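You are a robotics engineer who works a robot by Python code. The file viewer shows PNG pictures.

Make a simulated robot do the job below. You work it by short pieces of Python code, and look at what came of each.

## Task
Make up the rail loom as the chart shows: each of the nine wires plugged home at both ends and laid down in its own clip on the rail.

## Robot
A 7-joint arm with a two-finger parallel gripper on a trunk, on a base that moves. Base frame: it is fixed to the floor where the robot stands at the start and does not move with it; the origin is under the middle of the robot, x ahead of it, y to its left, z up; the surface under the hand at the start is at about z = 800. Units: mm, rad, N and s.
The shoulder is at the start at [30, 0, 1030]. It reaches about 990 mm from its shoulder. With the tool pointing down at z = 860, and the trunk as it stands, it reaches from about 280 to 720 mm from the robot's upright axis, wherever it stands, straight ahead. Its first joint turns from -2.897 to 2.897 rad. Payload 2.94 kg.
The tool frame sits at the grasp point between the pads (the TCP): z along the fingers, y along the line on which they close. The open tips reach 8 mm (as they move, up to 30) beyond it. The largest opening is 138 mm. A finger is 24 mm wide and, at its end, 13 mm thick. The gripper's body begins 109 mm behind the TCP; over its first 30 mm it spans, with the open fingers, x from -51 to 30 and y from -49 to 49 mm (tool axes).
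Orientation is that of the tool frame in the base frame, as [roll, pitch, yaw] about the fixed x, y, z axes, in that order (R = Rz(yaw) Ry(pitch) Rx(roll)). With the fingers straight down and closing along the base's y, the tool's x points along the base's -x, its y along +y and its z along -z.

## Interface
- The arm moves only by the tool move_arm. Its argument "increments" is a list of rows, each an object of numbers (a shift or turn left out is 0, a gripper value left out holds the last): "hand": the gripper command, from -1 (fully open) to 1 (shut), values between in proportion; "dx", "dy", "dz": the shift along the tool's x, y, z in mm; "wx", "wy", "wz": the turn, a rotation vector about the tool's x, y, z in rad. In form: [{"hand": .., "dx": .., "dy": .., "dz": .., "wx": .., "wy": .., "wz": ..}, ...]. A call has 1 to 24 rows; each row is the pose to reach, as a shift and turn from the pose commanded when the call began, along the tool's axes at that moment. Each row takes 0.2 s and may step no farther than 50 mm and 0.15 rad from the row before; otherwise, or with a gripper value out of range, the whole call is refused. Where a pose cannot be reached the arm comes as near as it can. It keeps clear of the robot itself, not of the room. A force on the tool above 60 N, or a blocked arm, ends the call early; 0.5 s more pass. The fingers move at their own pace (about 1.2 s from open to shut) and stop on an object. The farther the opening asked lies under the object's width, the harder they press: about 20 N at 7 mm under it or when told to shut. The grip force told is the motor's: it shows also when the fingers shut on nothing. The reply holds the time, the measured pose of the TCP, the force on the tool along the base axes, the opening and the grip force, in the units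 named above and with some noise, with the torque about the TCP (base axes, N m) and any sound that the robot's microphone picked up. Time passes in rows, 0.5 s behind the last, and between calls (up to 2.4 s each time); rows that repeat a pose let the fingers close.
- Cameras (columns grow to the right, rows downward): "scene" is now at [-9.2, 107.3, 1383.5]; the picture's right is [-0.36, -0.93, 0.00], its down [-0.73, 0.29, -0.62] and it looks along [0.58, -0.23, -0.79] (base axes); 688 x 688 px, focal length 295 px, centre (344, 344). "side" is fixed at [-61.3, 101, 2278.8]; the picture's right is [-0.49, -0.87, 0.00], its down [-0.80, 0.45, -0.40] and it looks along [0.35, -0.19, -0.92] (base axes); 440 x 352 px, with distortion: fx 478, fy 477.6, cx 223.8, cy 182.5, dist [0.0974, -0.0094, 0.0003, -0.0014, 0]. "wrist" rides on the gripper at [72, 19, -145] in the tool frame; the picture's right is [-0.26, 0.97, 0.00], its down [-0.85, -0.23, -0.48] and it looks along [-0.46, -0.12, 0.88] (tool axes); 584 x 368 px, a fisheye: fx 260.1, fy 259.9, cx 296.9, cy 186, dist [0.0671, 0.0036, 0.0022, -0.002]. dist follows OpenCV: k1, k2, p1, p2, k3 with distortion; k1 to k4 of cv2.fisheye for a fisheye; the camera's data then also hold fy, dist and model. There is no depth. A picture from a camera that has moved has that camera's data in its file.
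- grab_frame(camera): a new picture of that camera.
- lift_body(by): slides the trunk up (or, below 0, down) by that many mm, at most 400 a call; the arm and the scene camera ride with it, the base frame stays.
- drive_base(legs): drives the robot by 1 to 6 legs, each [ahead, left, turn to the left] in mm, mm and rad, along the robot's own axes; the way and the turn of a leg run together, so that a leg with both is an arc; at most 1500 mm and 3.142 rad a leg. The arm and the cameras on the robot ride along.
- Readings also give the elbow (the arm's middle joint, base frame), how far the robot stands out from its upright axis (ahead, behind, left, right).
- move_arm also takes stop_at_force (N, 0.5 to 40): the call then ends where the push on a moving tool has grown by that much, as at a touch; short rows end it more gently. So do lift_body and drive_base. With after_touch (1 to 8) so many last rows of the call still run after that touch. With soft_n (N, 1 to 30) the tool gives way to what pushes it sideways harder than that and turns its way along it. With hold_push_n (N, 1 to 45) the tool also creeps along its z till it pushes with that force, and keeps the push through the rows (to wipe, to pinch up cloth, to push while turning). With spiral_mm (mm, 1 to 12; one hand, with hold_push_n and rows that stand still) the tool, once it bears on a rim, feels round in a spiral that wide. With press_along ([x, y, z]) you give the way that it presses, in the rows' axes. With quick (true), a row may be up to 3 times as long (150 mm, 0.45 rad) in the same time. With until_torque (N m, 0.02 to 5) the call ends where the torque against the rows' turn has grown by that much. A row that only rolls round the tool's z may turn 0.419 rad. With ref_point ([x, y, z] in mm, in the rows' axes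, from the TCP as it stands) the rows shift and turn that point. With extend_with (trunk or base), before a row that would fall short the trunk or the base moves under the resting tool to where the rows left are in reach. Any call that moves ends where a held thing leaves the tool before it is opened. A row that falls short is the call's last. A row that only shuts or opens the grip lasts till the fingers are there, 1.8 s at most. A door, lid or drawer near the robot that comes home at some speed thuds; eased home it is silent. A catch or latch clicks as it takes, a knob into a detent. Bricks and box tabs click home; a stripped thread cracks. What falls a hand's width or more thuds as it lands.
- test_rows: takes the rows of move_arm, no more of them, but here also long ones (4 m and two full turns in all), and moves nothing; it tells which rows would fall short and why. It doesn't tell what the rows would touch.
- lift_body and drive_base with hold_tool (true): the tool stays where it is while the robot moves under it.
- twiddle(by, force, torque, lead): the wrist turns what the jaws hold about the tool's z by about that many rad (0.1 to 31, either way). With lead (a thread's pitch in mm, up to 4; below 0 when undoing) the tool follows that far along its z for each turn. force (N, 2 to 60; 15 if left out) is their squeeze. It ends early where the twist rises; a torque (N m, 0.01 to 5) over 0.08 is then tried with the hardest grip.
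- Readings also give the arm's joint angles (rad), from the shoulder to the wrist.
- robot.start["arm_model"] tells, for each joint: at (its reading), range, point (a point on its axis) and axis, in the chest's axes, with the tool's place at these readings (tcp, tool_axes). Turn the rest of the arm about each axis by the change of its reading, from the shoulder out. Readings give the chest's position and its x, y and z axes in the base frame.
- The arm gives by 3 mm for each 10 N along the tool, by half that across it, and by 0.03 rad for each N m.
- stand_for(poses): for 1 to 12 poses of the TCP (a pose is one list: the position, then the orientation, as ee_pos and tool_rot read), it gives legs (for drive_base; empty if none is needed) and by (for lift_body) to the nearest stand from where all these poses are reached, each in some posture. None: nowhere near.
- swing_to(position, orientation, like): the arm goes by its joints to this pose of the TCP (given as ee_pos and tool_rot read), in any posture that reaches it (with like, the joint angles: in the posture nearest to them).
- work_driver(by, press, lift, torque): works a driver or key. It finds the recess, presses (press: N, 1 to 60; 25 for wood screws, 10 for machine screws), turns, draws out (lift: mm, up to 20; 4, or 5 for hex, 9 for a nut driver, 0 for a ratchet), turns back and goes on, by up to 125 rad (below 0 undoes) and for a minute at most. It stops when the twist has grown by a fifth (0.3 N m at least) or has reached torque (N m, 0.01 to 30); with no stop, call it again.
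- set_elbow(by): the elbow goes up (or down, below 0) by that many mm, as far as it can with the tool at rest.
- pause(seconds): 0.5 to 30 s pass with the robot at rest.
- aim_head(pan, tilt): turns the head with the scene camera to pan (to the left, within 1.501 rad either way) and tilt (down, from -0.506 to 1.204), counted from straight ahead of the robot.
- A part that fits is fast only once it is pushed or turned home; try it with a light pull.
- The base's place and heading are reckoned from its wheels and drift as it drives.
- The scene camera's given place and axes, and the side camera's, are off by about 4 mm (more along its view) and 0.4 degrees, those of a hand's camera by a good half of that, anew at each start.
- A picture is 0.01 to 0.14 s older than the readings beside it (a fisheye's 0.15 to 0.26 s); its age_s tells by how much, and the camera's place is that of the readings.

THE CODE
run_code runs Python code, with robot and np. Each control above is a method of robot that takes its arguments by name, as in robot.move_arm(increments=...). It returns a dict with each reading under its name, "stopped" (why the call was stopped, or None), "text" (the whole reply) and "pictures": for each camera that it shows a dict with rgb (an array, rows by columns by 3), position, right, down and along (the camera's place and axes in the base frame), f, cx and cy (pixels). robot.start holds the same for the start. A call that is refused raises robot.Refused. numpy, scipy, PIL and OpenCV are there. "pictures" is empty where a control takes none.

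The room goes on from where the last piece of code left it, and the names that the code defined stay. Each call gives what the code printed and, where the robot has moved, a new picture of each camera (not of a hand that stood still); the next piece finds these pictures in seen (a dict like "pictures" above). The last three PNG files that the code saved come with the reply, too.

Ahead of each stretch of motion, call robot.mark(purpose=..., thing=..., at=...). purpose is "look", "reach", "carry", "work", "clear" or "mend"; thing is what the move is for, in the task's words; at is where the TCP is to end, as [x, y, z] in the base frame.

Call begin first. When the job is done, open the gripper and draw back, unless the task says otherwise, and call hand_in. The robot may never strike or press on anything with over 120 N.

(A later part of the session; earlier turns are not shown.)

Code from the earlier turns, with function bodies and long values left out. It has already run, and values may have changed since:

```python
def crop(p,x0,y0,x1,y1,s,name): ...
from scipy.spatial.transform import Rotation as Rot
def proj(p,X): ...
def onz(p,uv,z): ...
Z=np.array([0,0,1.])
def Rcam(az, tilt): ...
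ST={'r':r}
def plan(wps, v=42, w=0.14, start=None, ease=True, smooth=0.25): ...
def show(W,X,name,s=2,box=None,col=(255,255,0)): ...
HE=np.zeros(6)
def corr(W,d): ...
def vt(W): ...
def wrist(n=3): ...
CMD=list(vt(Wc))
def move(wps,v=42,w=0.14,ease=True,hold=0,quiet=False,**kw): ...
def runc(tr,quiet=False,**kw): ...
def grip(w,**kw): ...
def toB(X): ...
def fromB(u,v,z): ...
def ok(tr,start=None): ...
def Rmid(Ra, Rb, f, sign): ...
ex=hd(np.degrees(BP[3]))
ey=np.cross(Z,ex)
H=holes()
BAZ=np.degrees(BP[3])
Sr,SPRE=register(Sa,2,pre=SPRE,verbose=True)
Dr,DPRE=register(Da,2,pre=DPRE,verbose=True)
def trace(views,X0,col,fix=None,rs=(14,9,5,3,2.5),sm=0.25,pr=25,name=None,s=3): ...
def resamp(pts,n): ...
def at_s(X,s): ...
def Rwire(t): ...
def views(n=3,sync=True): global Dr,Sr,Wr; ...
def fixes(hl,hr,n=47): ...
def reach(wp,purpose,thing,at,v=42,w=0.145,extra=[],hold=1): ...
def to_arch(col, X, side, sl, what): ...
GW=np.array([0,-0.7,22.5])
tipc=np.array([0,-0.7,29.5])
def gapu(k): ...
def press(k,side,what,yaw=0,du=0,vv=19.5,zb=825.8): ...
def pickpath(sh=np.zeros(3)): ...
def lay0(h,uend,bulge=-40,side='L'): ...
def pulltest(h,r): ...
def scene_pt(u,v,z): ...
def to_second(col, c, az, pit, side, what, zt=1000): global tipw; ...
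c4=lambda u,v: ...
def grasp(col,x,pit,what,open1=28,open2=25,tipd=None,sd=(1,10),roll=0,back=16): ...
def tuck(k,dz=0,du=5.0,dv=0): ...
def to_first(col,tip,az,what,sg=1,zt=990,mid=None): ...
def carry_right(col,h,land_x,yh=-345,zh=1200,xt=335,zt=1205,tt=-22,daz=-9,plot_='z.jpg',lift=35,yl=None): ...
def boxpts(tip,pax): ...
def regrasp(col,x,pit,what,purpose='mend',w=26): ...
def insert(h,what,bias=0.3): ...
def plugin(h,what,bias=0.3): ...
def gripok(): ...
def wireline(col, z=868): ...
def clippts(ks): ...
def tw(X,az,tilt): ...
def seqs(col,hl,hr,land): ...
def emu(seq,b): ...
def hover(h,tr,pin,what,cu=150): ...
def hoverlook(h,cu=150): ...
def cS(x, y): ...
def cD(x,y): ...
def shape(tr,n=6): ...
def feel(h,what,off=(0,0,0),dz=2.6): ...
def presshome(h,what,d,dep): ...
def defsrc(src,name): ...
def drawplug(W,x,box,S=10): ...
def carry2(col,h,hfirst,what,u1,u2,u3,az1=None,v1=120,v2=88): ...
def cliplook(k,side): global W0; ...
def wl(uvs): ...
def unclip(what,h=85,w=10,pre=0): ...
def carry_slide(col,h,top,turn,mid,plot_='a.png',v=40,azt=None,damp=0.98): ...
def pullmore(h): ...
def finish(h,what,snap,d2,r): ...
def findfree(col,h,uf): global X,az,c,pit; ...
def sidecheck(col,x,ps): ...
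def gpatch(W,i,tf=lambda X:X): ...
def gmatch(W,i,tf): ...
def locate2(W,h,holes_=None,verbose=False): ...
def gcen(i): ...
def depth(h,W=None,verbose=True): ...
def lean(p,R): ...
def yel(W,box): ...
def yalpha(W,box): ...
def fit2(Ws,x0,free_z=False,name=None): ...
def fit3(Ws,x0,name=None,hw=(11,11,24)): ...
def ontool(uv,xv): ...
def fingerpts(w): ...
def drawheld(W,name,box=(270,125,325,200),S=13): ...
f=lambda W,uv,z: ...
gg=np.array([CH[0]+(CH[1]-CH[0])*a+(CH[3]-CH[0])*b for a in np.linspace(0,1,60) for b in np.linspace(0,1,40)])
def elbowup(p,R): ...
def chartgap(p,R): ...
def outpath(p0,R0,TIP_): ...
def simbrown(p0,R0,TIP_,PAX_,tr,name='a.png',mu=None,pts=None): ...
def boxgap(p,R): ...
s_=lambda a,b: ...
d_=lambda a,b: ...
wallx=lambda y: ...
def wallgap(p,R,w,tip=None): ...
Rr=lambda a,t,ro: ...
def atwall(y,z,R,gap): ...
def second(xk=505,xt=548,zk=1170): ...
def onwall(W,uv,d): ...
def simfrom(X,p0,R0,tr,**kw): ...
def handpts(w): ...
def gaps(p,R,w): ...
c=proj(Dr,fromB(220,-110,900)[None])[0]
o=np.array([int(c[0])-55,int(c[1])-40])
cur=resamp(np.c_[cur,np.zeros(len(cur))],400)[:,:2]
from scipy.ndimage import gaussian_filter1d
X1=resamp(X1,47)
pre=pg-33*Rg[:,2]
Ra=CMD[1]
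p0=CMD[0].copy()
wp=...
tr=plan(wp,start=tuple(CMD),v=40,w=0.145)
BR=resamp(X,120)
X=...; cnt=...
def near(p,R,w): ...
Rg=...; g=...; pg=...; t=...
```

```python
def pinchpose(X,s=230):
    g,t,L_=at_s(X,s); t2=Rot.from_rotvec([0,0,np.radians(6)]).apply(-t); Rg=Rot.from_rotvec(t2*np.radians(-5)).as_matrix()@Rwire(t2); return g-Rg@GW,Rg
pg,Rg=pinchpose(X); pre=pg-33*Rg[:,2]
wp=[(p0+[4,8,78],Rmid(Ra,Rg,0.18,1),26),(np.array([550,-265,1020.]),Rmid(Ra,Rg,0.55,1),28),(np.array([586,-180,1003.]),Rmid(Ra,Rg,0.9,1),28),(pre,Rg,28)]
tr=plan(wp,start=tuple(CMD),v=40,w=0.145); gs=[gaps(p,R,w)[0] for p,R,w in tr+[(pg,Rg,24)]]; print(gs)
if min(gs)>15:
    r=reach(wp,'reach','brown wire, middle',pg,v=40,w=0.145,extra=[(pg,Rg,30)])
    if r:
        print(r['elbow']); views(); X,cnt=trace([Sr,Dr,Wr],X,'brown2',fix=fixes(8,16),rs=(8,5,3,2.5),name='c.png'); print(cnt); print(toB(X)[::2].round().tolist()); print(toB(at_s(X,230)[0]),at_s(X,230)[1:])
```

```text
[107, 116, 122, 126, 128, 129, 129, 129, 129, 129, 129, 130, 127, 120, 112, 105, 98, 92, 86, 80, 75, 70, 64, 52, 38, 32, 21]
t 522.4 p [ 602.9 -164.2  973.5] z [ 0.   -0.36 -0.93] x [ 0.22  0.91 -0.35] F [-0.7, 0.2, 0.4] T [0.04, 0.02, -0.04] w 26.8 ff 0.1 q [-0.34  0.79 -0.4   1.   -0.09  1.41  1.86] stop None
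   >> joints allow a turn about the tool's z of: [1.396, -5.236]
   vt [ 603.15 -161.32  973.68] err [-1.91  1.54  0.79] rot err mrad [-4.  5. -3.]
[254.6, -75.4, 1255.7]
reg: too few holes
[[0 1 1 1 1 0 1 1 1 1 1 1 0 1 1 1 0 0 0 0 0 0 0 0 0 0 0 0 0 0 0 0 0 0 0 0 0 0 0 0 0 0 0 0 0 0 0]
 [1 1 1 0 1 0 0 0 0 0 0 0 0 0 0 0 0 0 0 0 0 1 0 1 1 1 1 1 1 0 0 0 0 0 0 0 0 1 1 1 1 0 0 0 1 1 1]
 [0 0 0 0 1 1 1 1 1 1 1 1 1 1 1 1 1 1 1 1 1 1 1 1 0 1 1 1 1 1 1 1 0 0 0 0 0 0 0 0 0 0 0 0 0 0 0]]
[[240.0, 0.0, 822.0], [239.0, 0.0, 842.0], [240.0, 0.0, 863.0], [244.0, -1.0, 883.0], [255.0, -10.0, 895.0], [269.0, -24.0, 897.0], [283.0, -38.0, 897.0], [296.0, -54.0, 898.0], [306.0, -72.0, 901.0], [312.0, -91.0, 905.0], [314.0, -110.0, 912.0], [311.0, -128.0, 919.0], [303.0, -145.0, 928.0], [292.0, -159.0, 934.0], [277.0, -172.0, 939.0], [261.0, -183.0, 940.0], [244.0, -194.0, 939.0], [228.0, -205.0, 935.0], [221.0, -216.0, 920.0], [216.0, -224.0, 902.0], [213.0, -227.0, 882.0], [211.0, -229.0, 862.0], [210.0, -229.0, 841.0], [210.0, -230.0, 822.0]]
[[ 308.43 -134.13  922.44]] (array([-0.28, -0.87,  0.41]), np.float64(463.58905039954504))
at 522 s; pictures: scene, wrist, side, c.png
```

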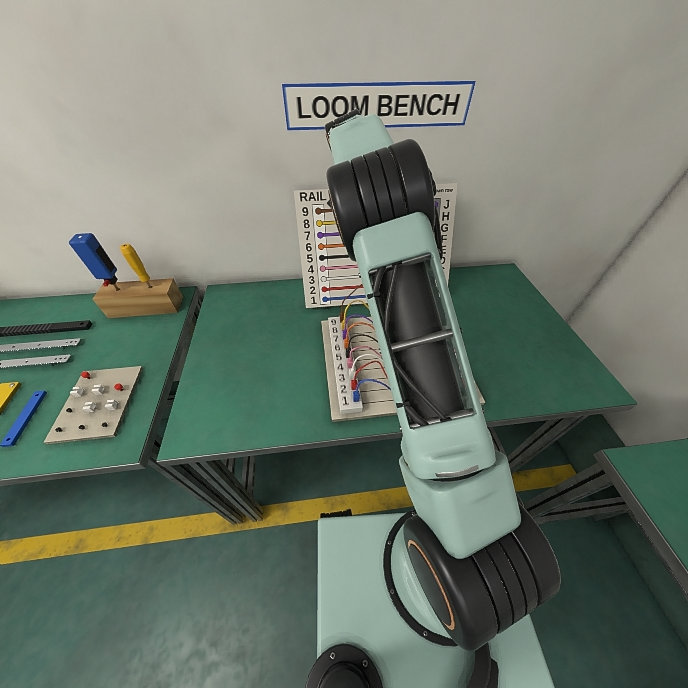

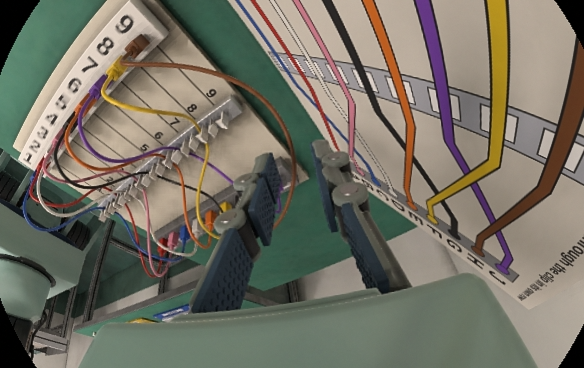

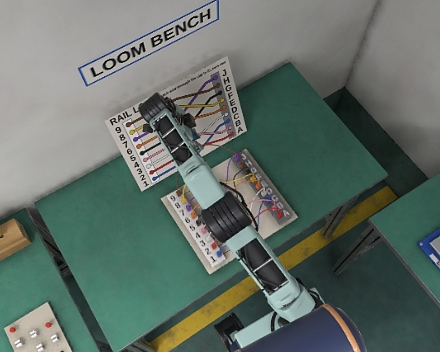

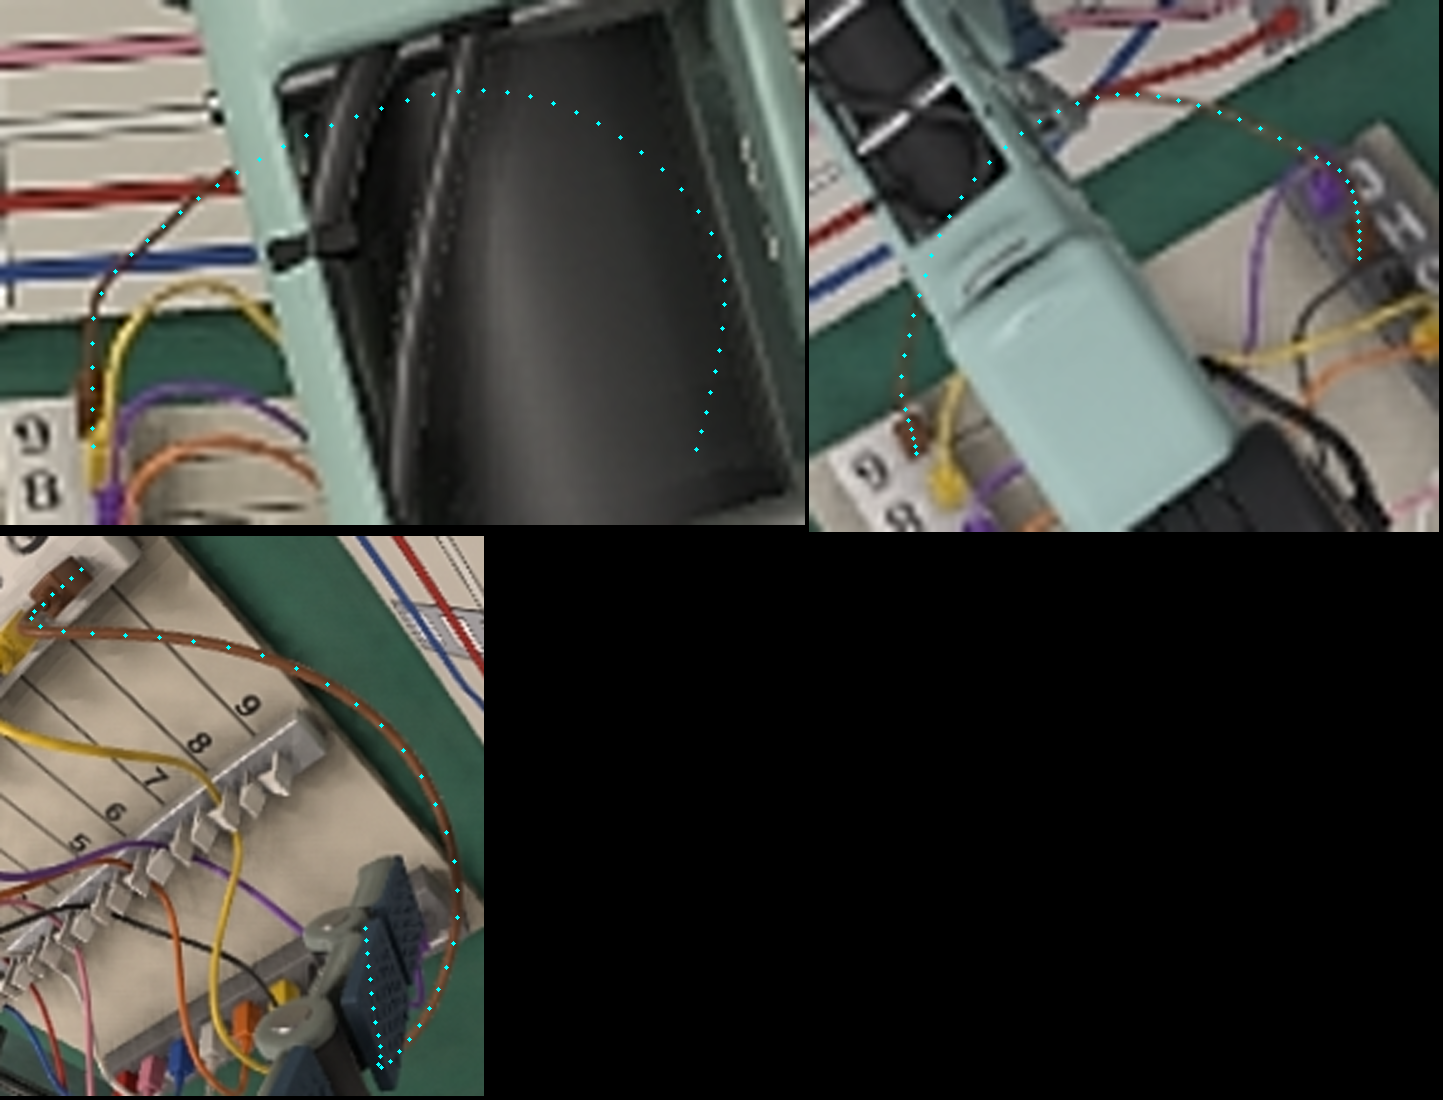

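```python
defsrc("def gapu(k): return 30*k+(2 if k%2==0 and k!=8 else -2)\n",'gapu'); print(gapu(8),gapu(6))
pg,Rg=pinchpose(X); pg=pg+0.7*Rg[:,2]; print(gaps(pg,Rg,24))
r=move([(pg-14*Rg[:,2],Rg,25),(pg,Rg,22)],v=20,quiet=True); print(r['ft_force']); r=grip(0); crop(wrist(3),240,100,360,220,7,'c.png')
if 1.0<r['width']<6:
    Rc=Rcam(BAZ+90,-4); Ra=CMD[1]; R1=Rmid(Ra,Rc,0.5,1); R2=Rmid(Ra,Rc,0.9,1)
    wp=[(fromB(272,-134,932)-R1@GW,R1),(fromB(240,-134,908)-R2@GW,R2),(fromB(gapu(8),-134,862)-Rc@tipc,Rc)]
    r=reach(wp,'carry','brown wire to clip 9',wp[-1][0],v=24,w=0.1,extra=[(fromB(gapu(8),-134,826)-Rc@tipc,Rc,0)])
    if r: cliplook(8,'L')
```

```text
238 182
(25, 74)
[0.1, -0.5, 1.0]
t 523.9 p [ 599.5 -174.1  939.3] z [ 0.   -0.41 -0.91] x [ 0.19  0.9  -0.4 ] F [0.0, -0.1, 0.2] T [0.02, -0.01, -0.01] w 2.1 ff 20.3 q [-0.37  0.8  -0.42  1.11 -0.13  1.31  1.86] stop None
   >> mean force: [-0.42, 0.03, -0.1]
   >> joints allow a turn about the tool's z of: [1.571, -5.236]
   vt [ 599.77 -172.43  940.22] err [-1.93 -0.4  -2.12] rot err mrad [ 3. -2. -2.]
t 525.8 p [ 528.5 -183.8  889.6] z [ 0.01 -0.07 -1.  ] x [-0.07  1.   -0.07] F [-0.2, -0.3, -0.7] T [-0.03, 0.04, -0.01] w 2.1 ff 19.9 q [-0.16  0.57 -0.25  1.55  0.08  1.02  1.4 ] stop None
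   >> joints allow a turn about the tool's z of: [2.269, -5.061]
   vt [ 528.33 -183.68  888.72] err [-3.06 -0.04 -2.71] rot err mrad [ 5. -2.  0.]
reg: too few holes
tips [ 236.65 -133.41  859.17]
tips [ 236.65 -133.41  859.17]
at 526 s; pictures: scene, wrist, side, c.png, a.png, b.png
```

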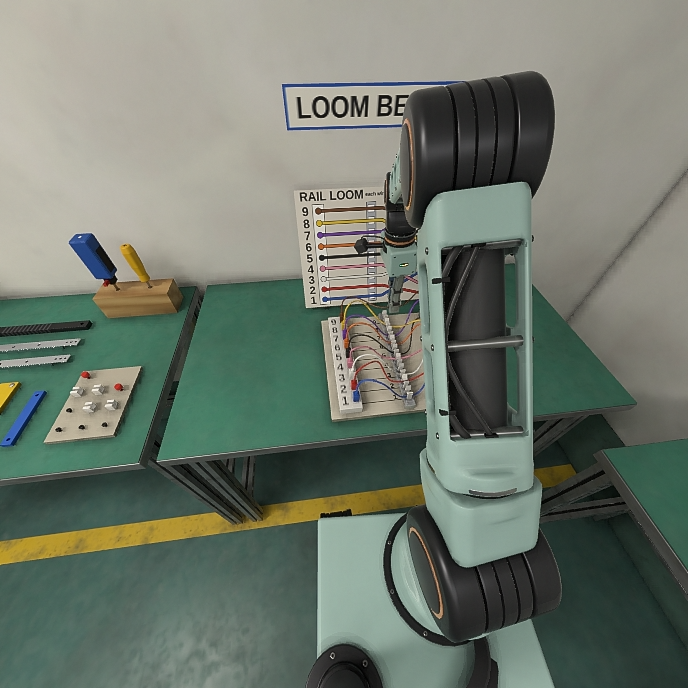

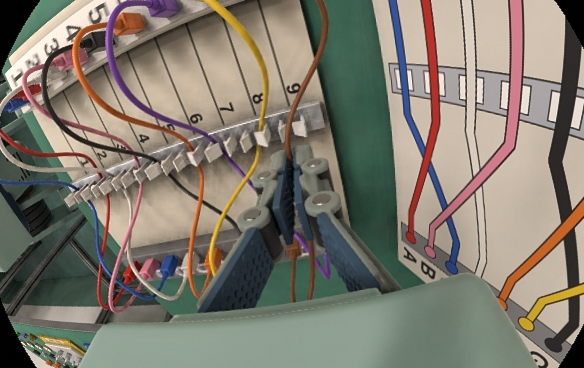

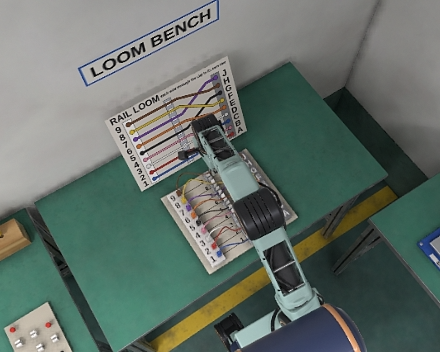

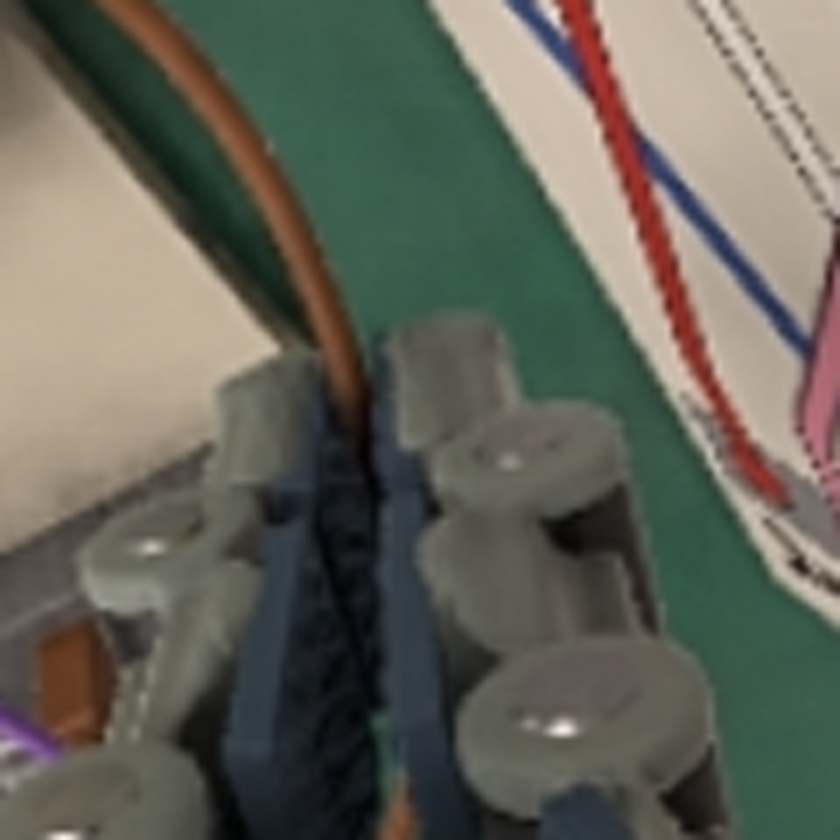

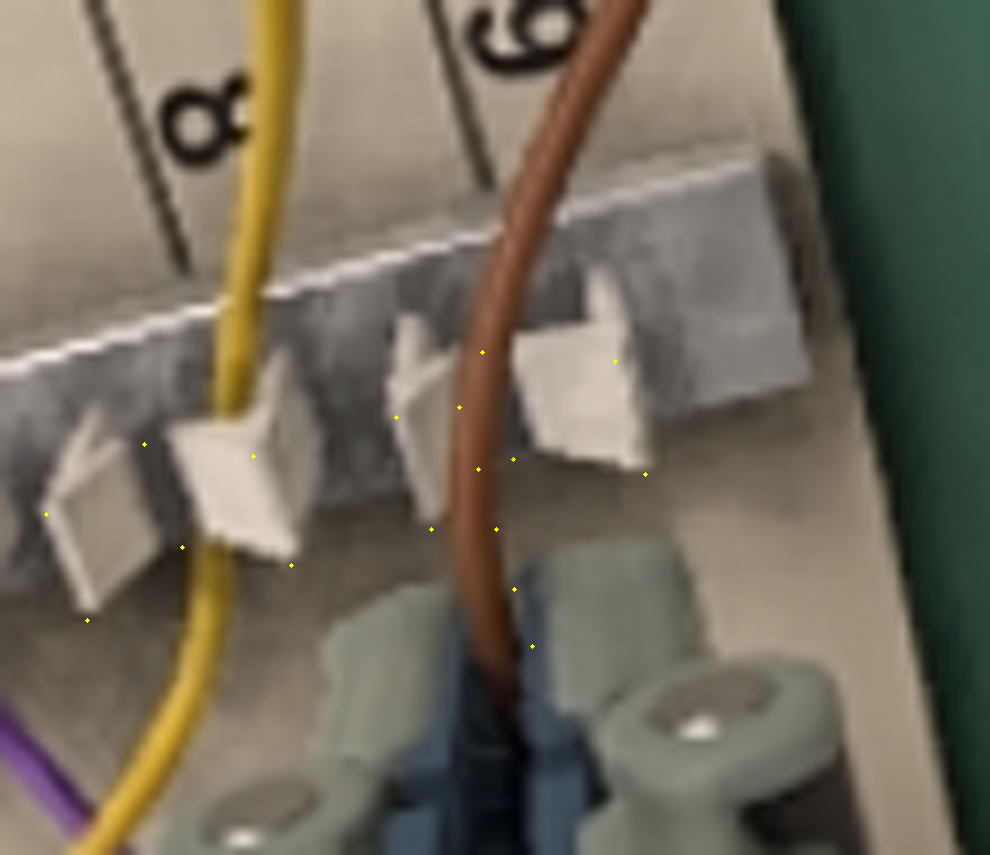

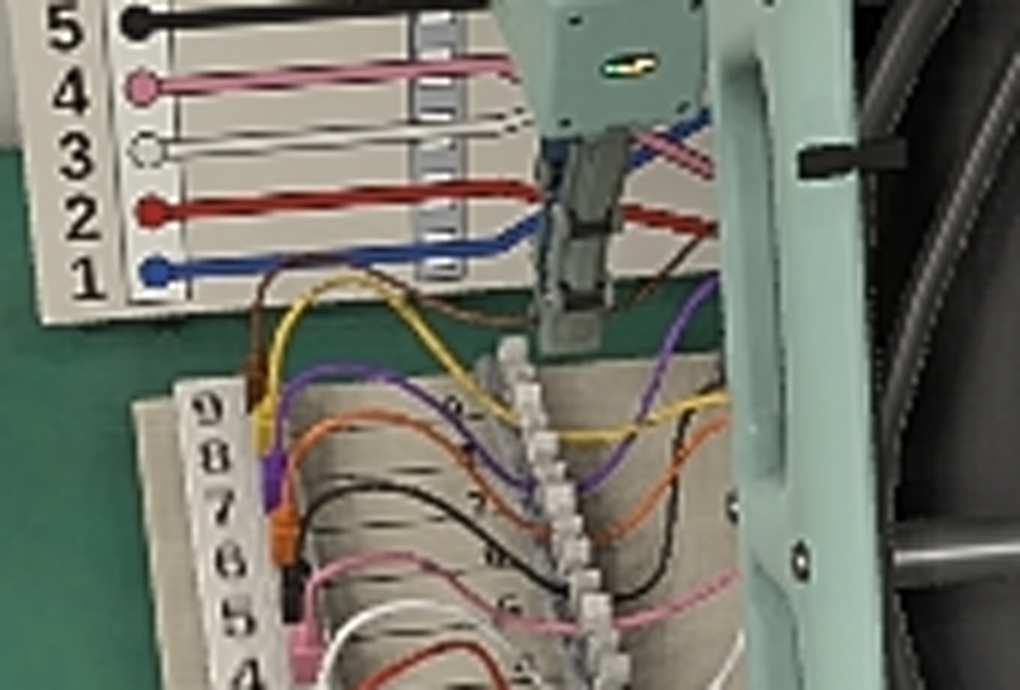

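```python
CMD[0]=CMD[0]-0.6*ey
r=press(8,'L','brown wire into clip 9',yaw=7,du=2.2,vv=20.8)
show(Wr,clippts([7,8]),'a.png',9,(235,85,345,180))
```

```text
t 528.2 p [ 534.4 -186.9  858.2] z [ 0.01 -0.07 -1.  ] x [-0.18  0.98 -0.07] F [-1.1, -0.9, 3.8] T [0.04, 0.03, -0.03] w 2.1 ff 19.6 q [-0.14  0.62 -0.22  1.56  0.08  0.96  1.3 ] stop None
   >> joints allow a turn about the tool's z of: [2.269, -5.061]
   vt [ 533.48 -185.73  858.02] err [ 0.04 -0.5   2.8 ] rot err mrad [  1.  -2. -15.]
reg: too few holes
tips [[ 241.81 -135.81  828.48]]
at 528 s; pictures: scene, wrist, side, b.png, a.png
```

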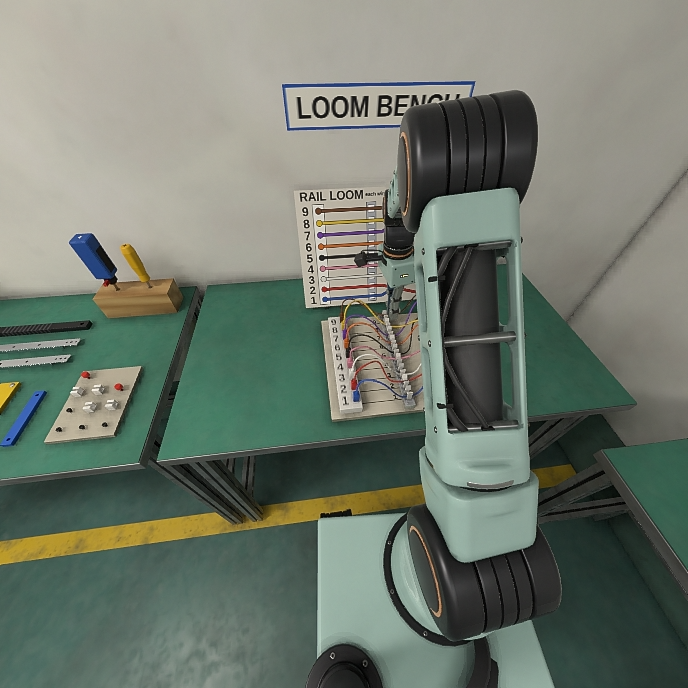

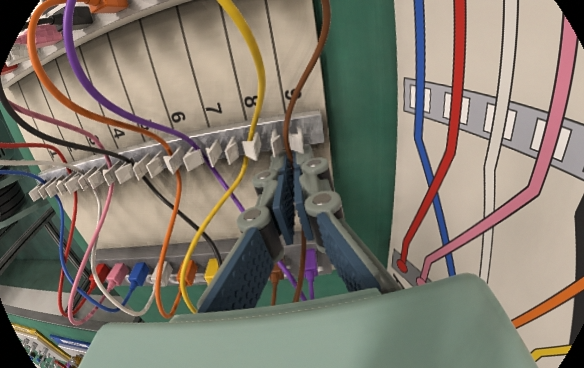

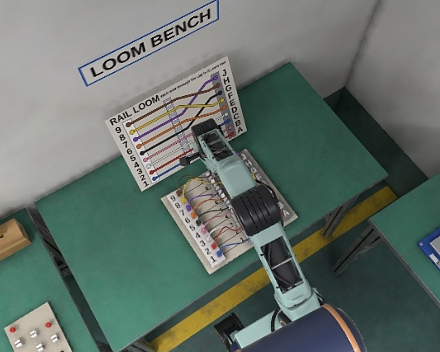

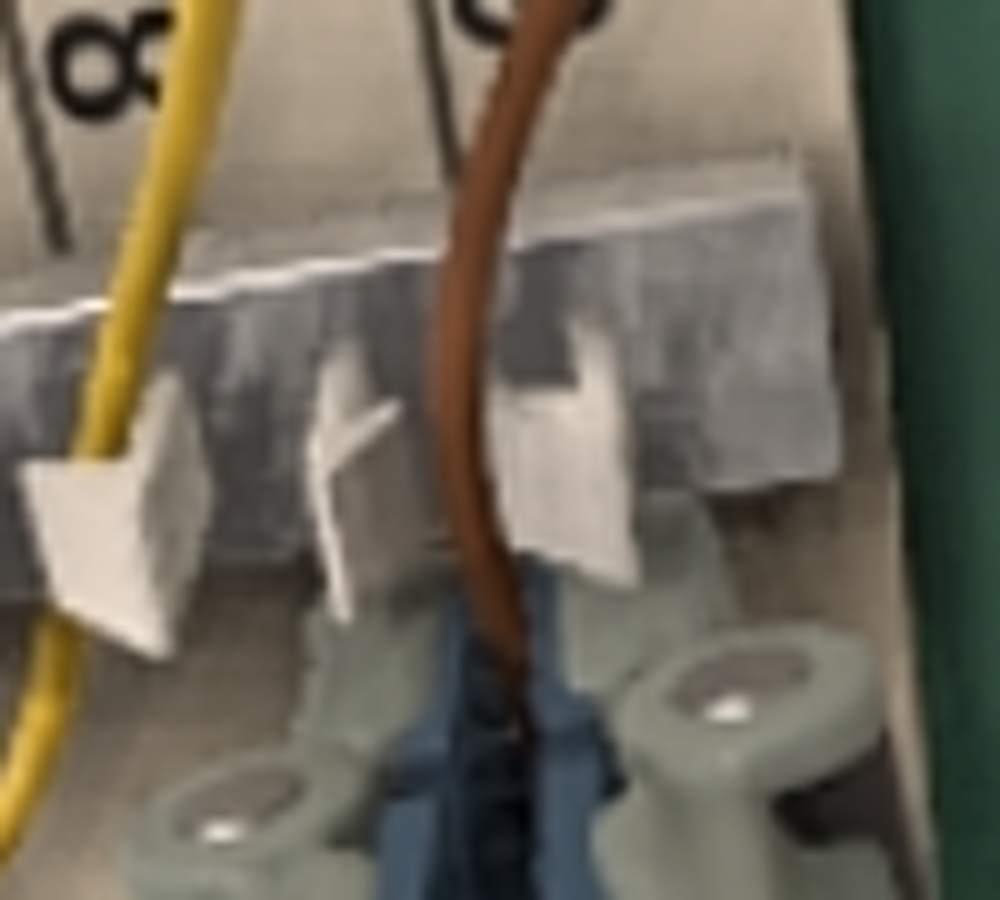

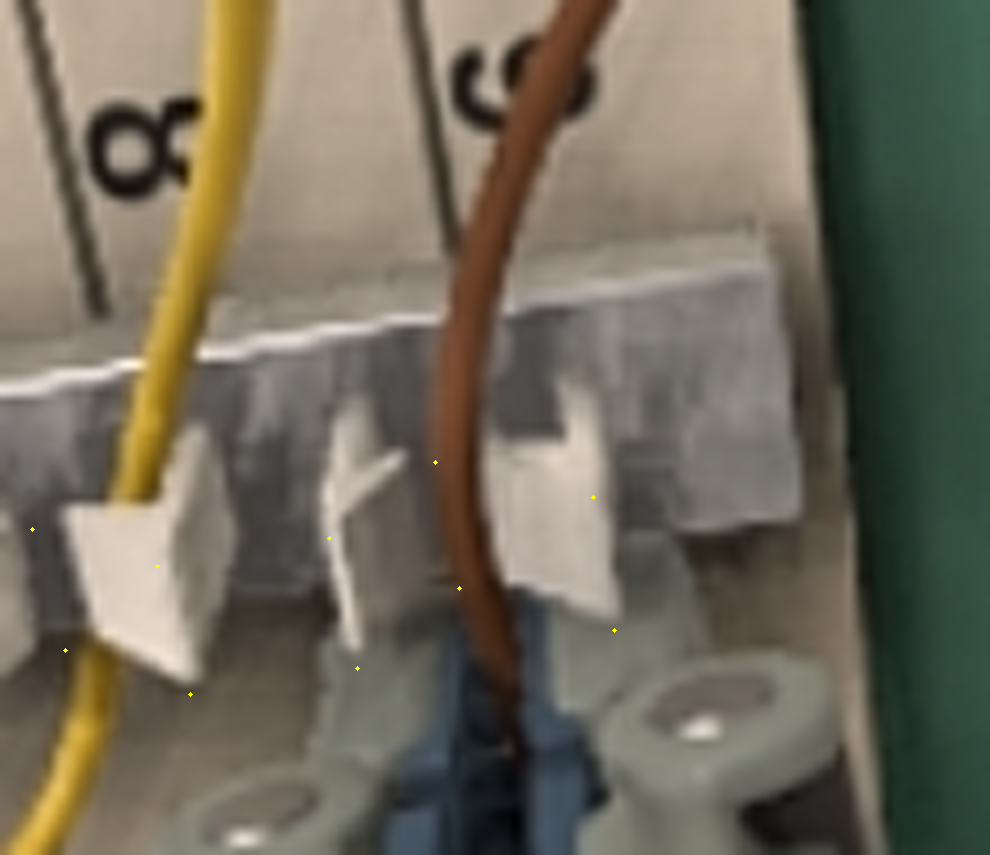

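```python
for z in (820,824,828): print(z,[toB(onz(Wr,np.array([235+a/9-.44,85+b/9-.44]),z))[0].round(1).tolist() for a,b in ((765,262),(800,520),(260,598))])
p,R=vt(Wr); print(toB(p+np.array([[12,y,29.5] for y in (-14.5,-1.5,0.3,13.3)])@R.T).round(1))
Wc=corr(wrist(8),HE); crop(Wc,268,120,312,175,20,'a.png')
```

```text
820 [[264.3, -105.0, 820.0], [264.6, -127.2, 820.0], [219.6, -127.0, 820.0]]
824 [[264.0, -103.8, 824.0], [264.4, -125.5, 824.0], [220.4, -125.2, 824.0]]
828 [[263.8, -102.6, 828.0], [264.1, -123.8, 828.0], [221.1, -123.5, 828.0]]
[[ 226.8 -125.5  827.6]
 [ 239.7 -124.   827.6]
 [ 241.5 -123.8  827.6]
 [ 254.4 -122.3  827.7]]
at 528 s; pictures: a.png
```

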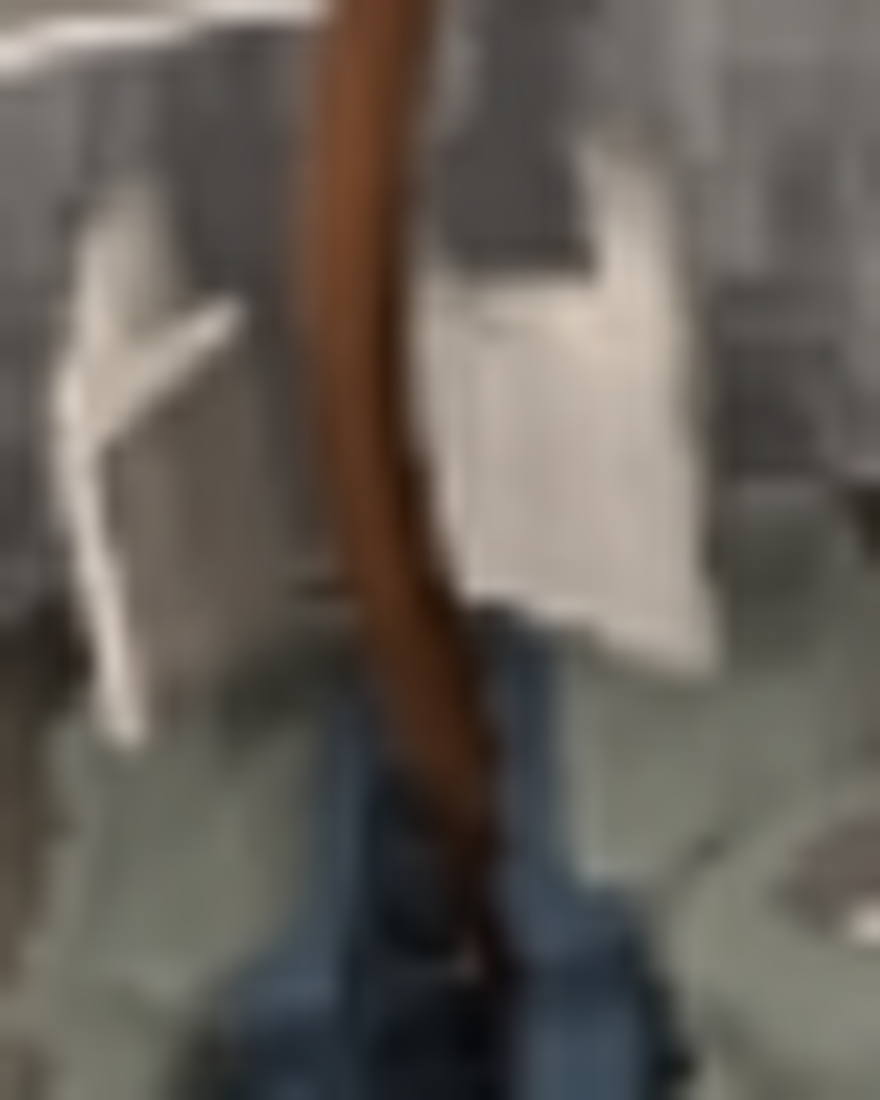

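```python
p,R=CMD[0].copy(),CMD[1]
r=runc([(p-1.5*ex,R,0),(p-2.8*ex-0.4*Z,R,0),(p-2.8*ex-1.4*Z,R,0),(p-2.8*ex-1.4*Z,R,0)]); views(sync=False); p,R=vt(Wr); print('tips',toB(p+R@tipc)); crop(Wr,262,110,322,180,14,'b.png')
```

```text
t 529.2 p [ 533.2 -186.6  855.1] z [ 0.01 -0.07 -1.  ] x [-0.18  0.98 -0.07] F [0.3, -0.5, -0.1] T [0.01, -0.01, 0.0] w 2.1 ff 19.7 q [-0.14  0.62 -0.22  1.57  0.08  0.94  1.31] stop None
   >> joints allow a turn about the tool's z of: [2.269, -5.061]
   vt [ 530.98 -185.61  854.99] err [ 0.33 -0.19  1.16] rot err mrad [ -1.  -3. -16.]
reg: too few holes
tips [[ 239.36 -135.58  825.44]]
at 529 s; pictures: scene, wrist, side, b.png
```

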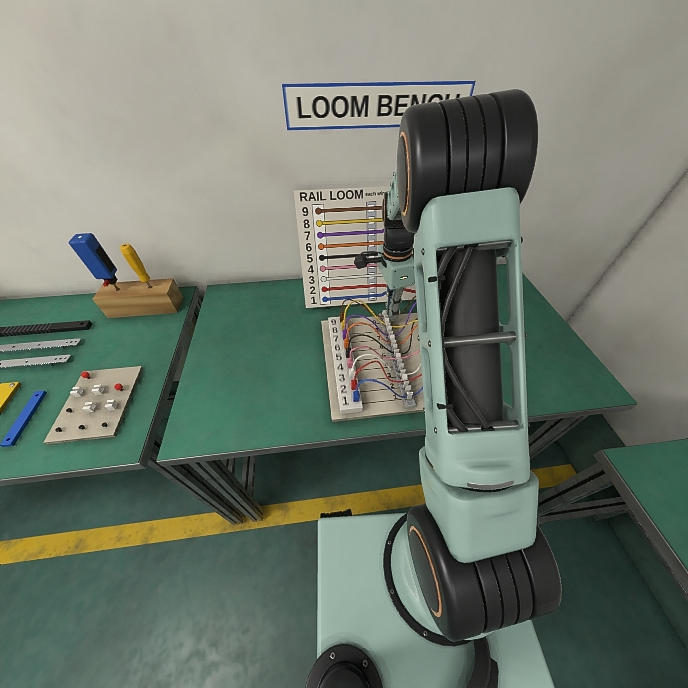

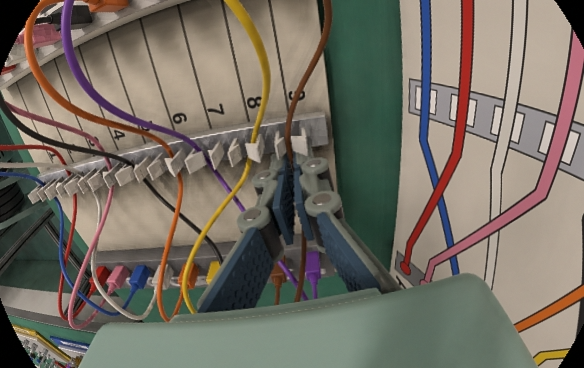

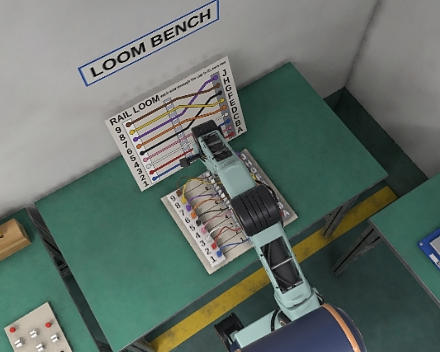

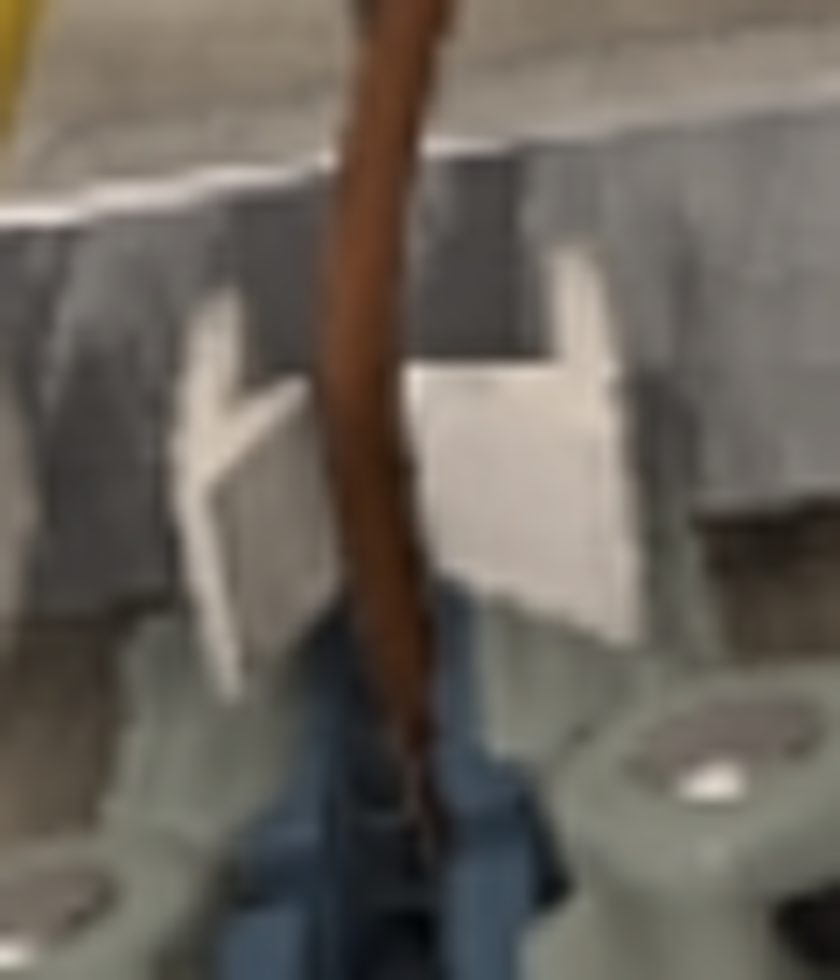

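```python
r=tuck(8,dz=-1.2,du=-6.5,dv=0.0)
```

```text
reg: too few holes
F [1.0, -1.2, 2.5] tips [[ 245.84 -134.65  824.85]]
at 531 s; pictures: scene, wrist, side, b.png
```

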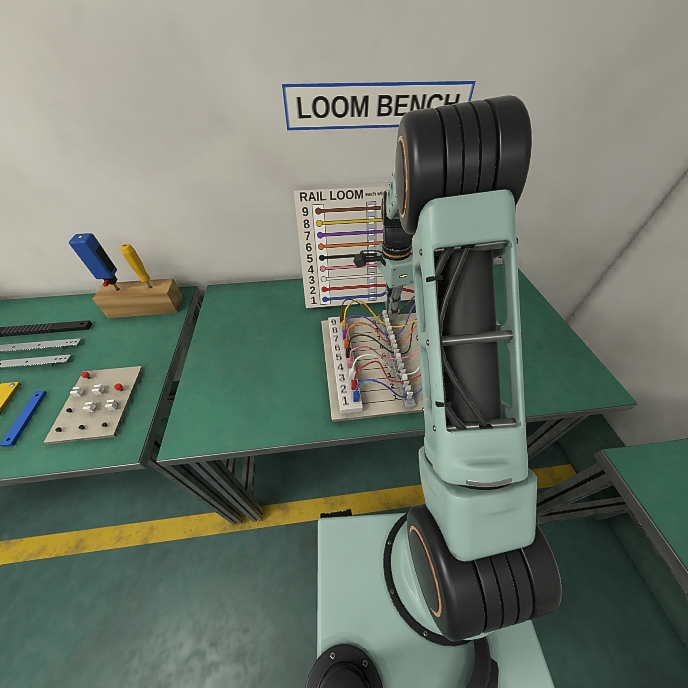

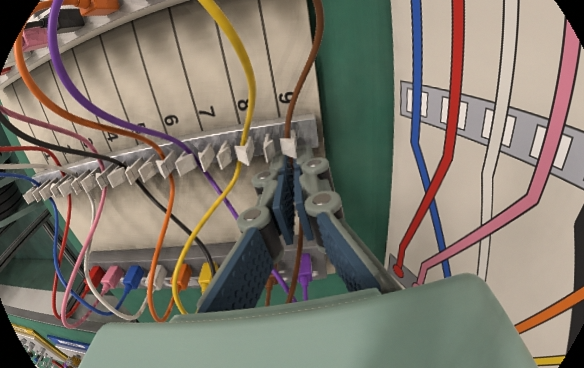

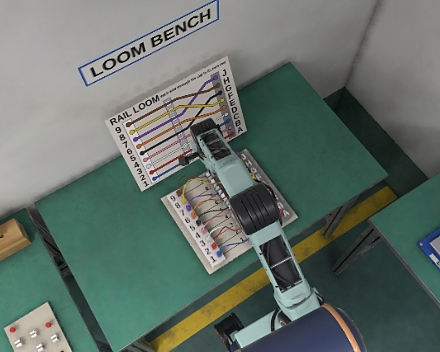

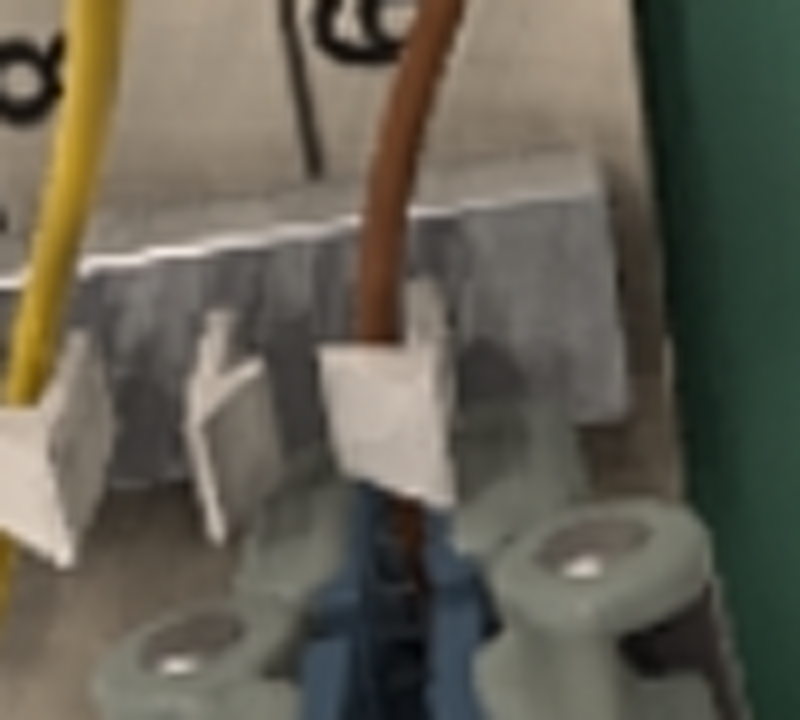

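```python
r=unclip('brown wire',h=115,w=9,pre=0)
crop(Wr,80,0,400,280,4,'a.png')
c=proj(Sr,fromB(150,-100,860)[None])[0]; crop(Sr,int(c[0])-80,int(c[1])-55,int(c[0])+90,int(c[1])+60,6,'b.png')
```

```text
t 533.8 p [ 537.3 -186.8  965.6] z [ 0.01 -0.07 -1.  ] x [-0.18  0.98 -0.07] F [0.2, -0.7, -0.6] T [-0.03, 0.01, -0.02] w 11.1 ff 0.0 q [-0.14  0.52 -0.24  1.41  0.06  1.22  1.3 ] stop None
   >> joints allow a turn about the tool's z of: [2.269, -4.887]
   vt [ 534.83 -185.83  966.28] err [-2.31 -0.86 -1.34] rot err mrad [  1.   1. -12.]
reg: too few holes
at 534 s; pictures: scene, wrist, side, a.png, b.png
```

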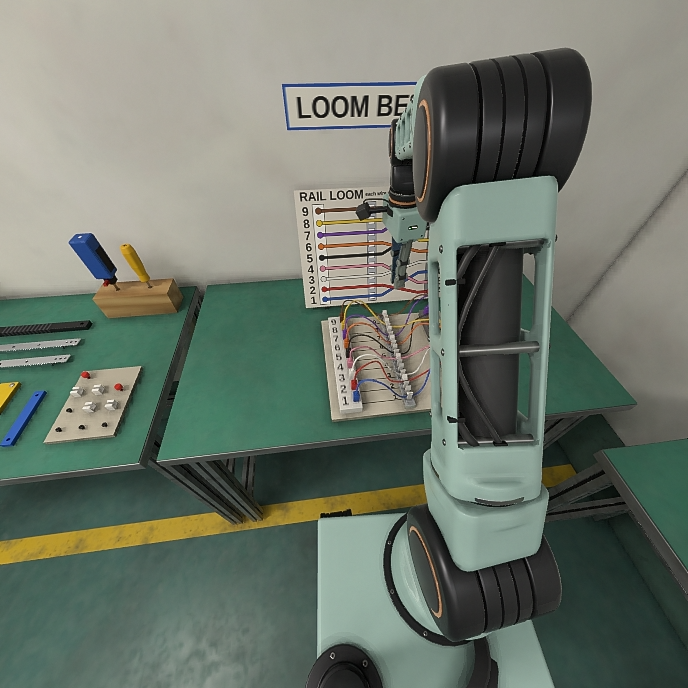

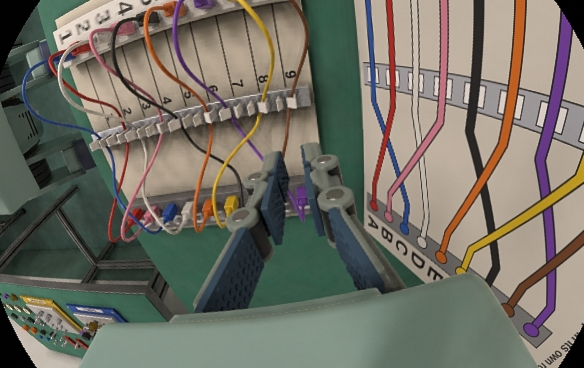

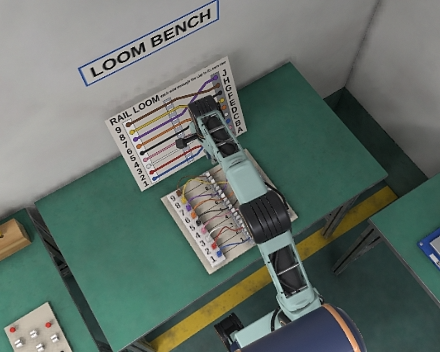

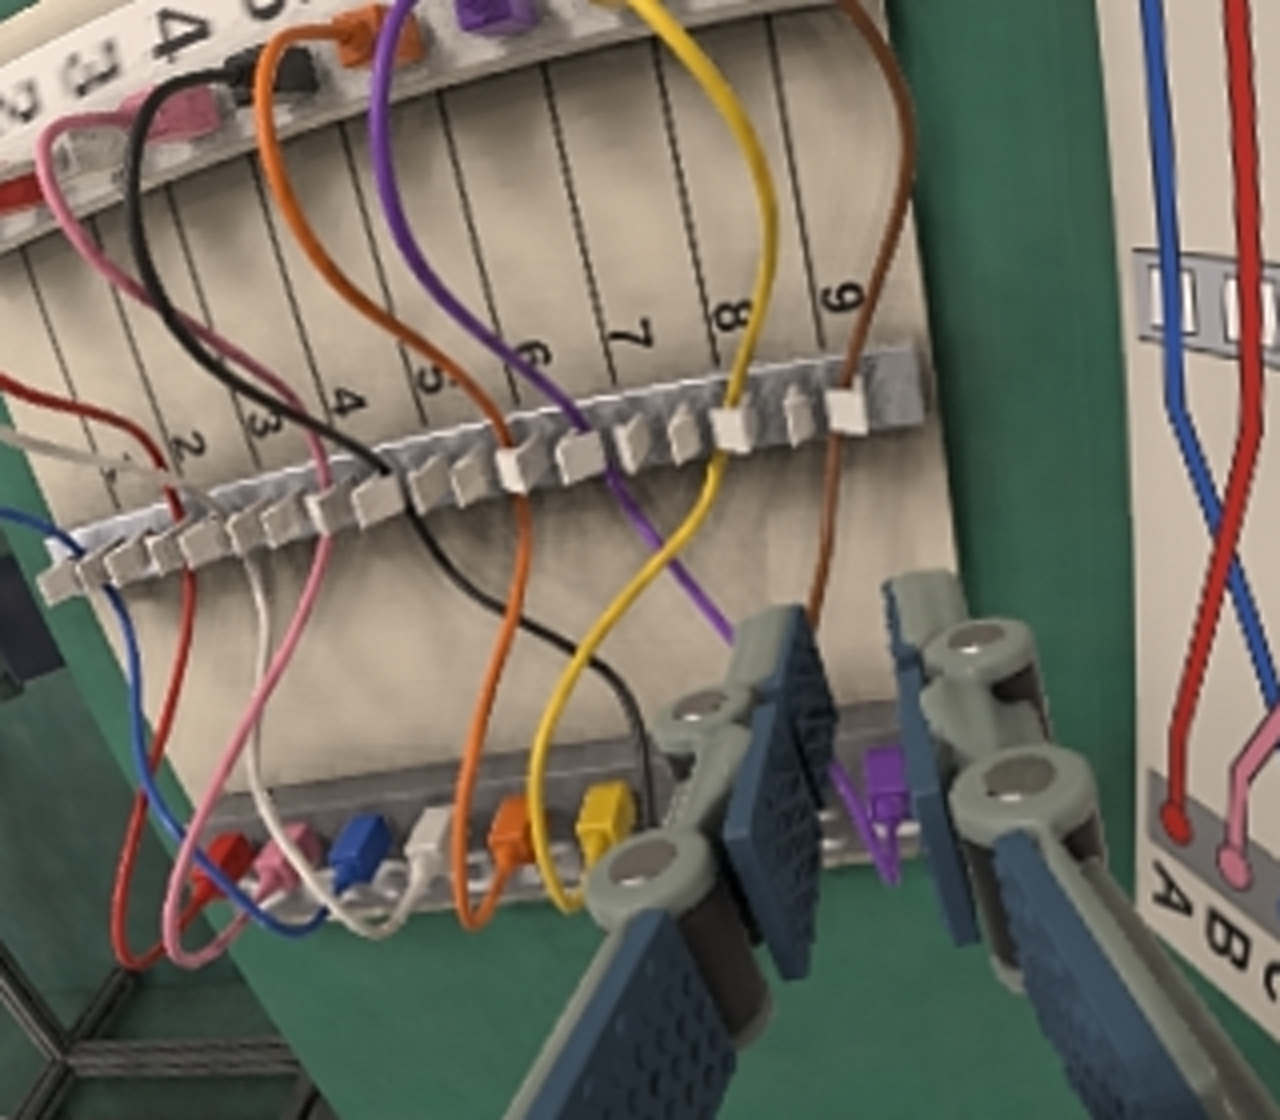

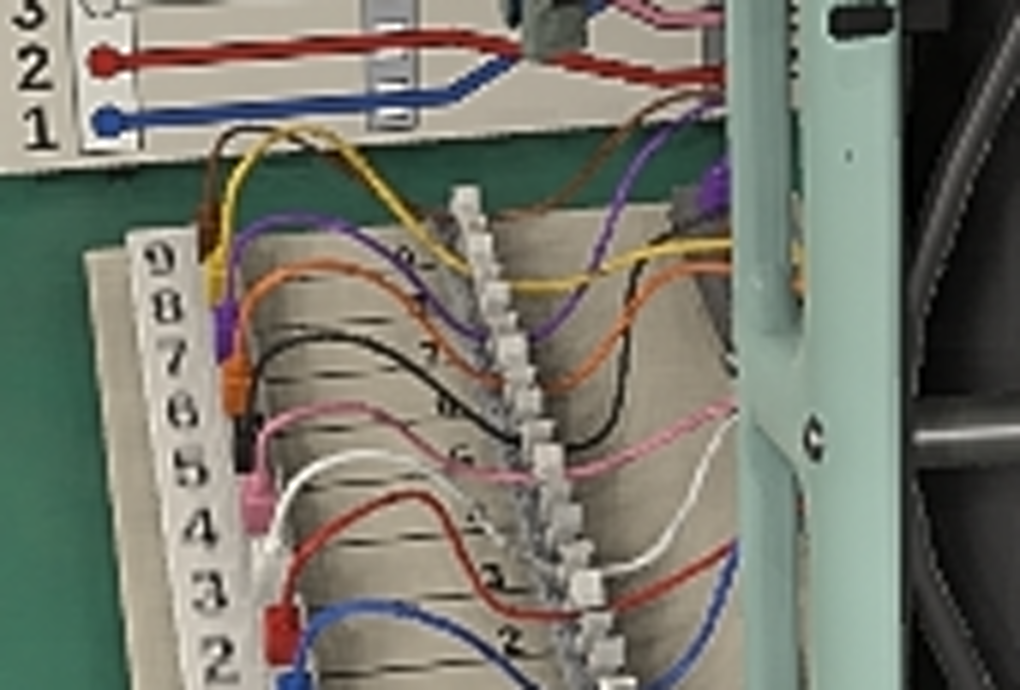

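```python
R0=CMD[1]
wp=[(np.array([505,-184,995.]),Rcam(100,-4),70),(np.array([420,-180,1030.]),Rcam(95,-4),138)]
tr=plan(wp,start=tuple(CMD),v=42,w=0.145)
print(ST.get('w'))
for p,R,w in tr: print(np.round(p),round(w),gaps(p,R,w))
print(ok(tr))
```

```text
12.0
[ 525. -185.  979.] 34 (106, 66)
[ 498. -184.  999.] 76 (120, 83)
[ 468. -182. 1015.] 102 (142, 92)
[ 437. -181. 1026.] 126 (164, 89)
[ 420. -180. 1030.] 138 (175, 93)
(True, 'every row is in reach')
at 534 s; pictures: scene, wrist, side
```

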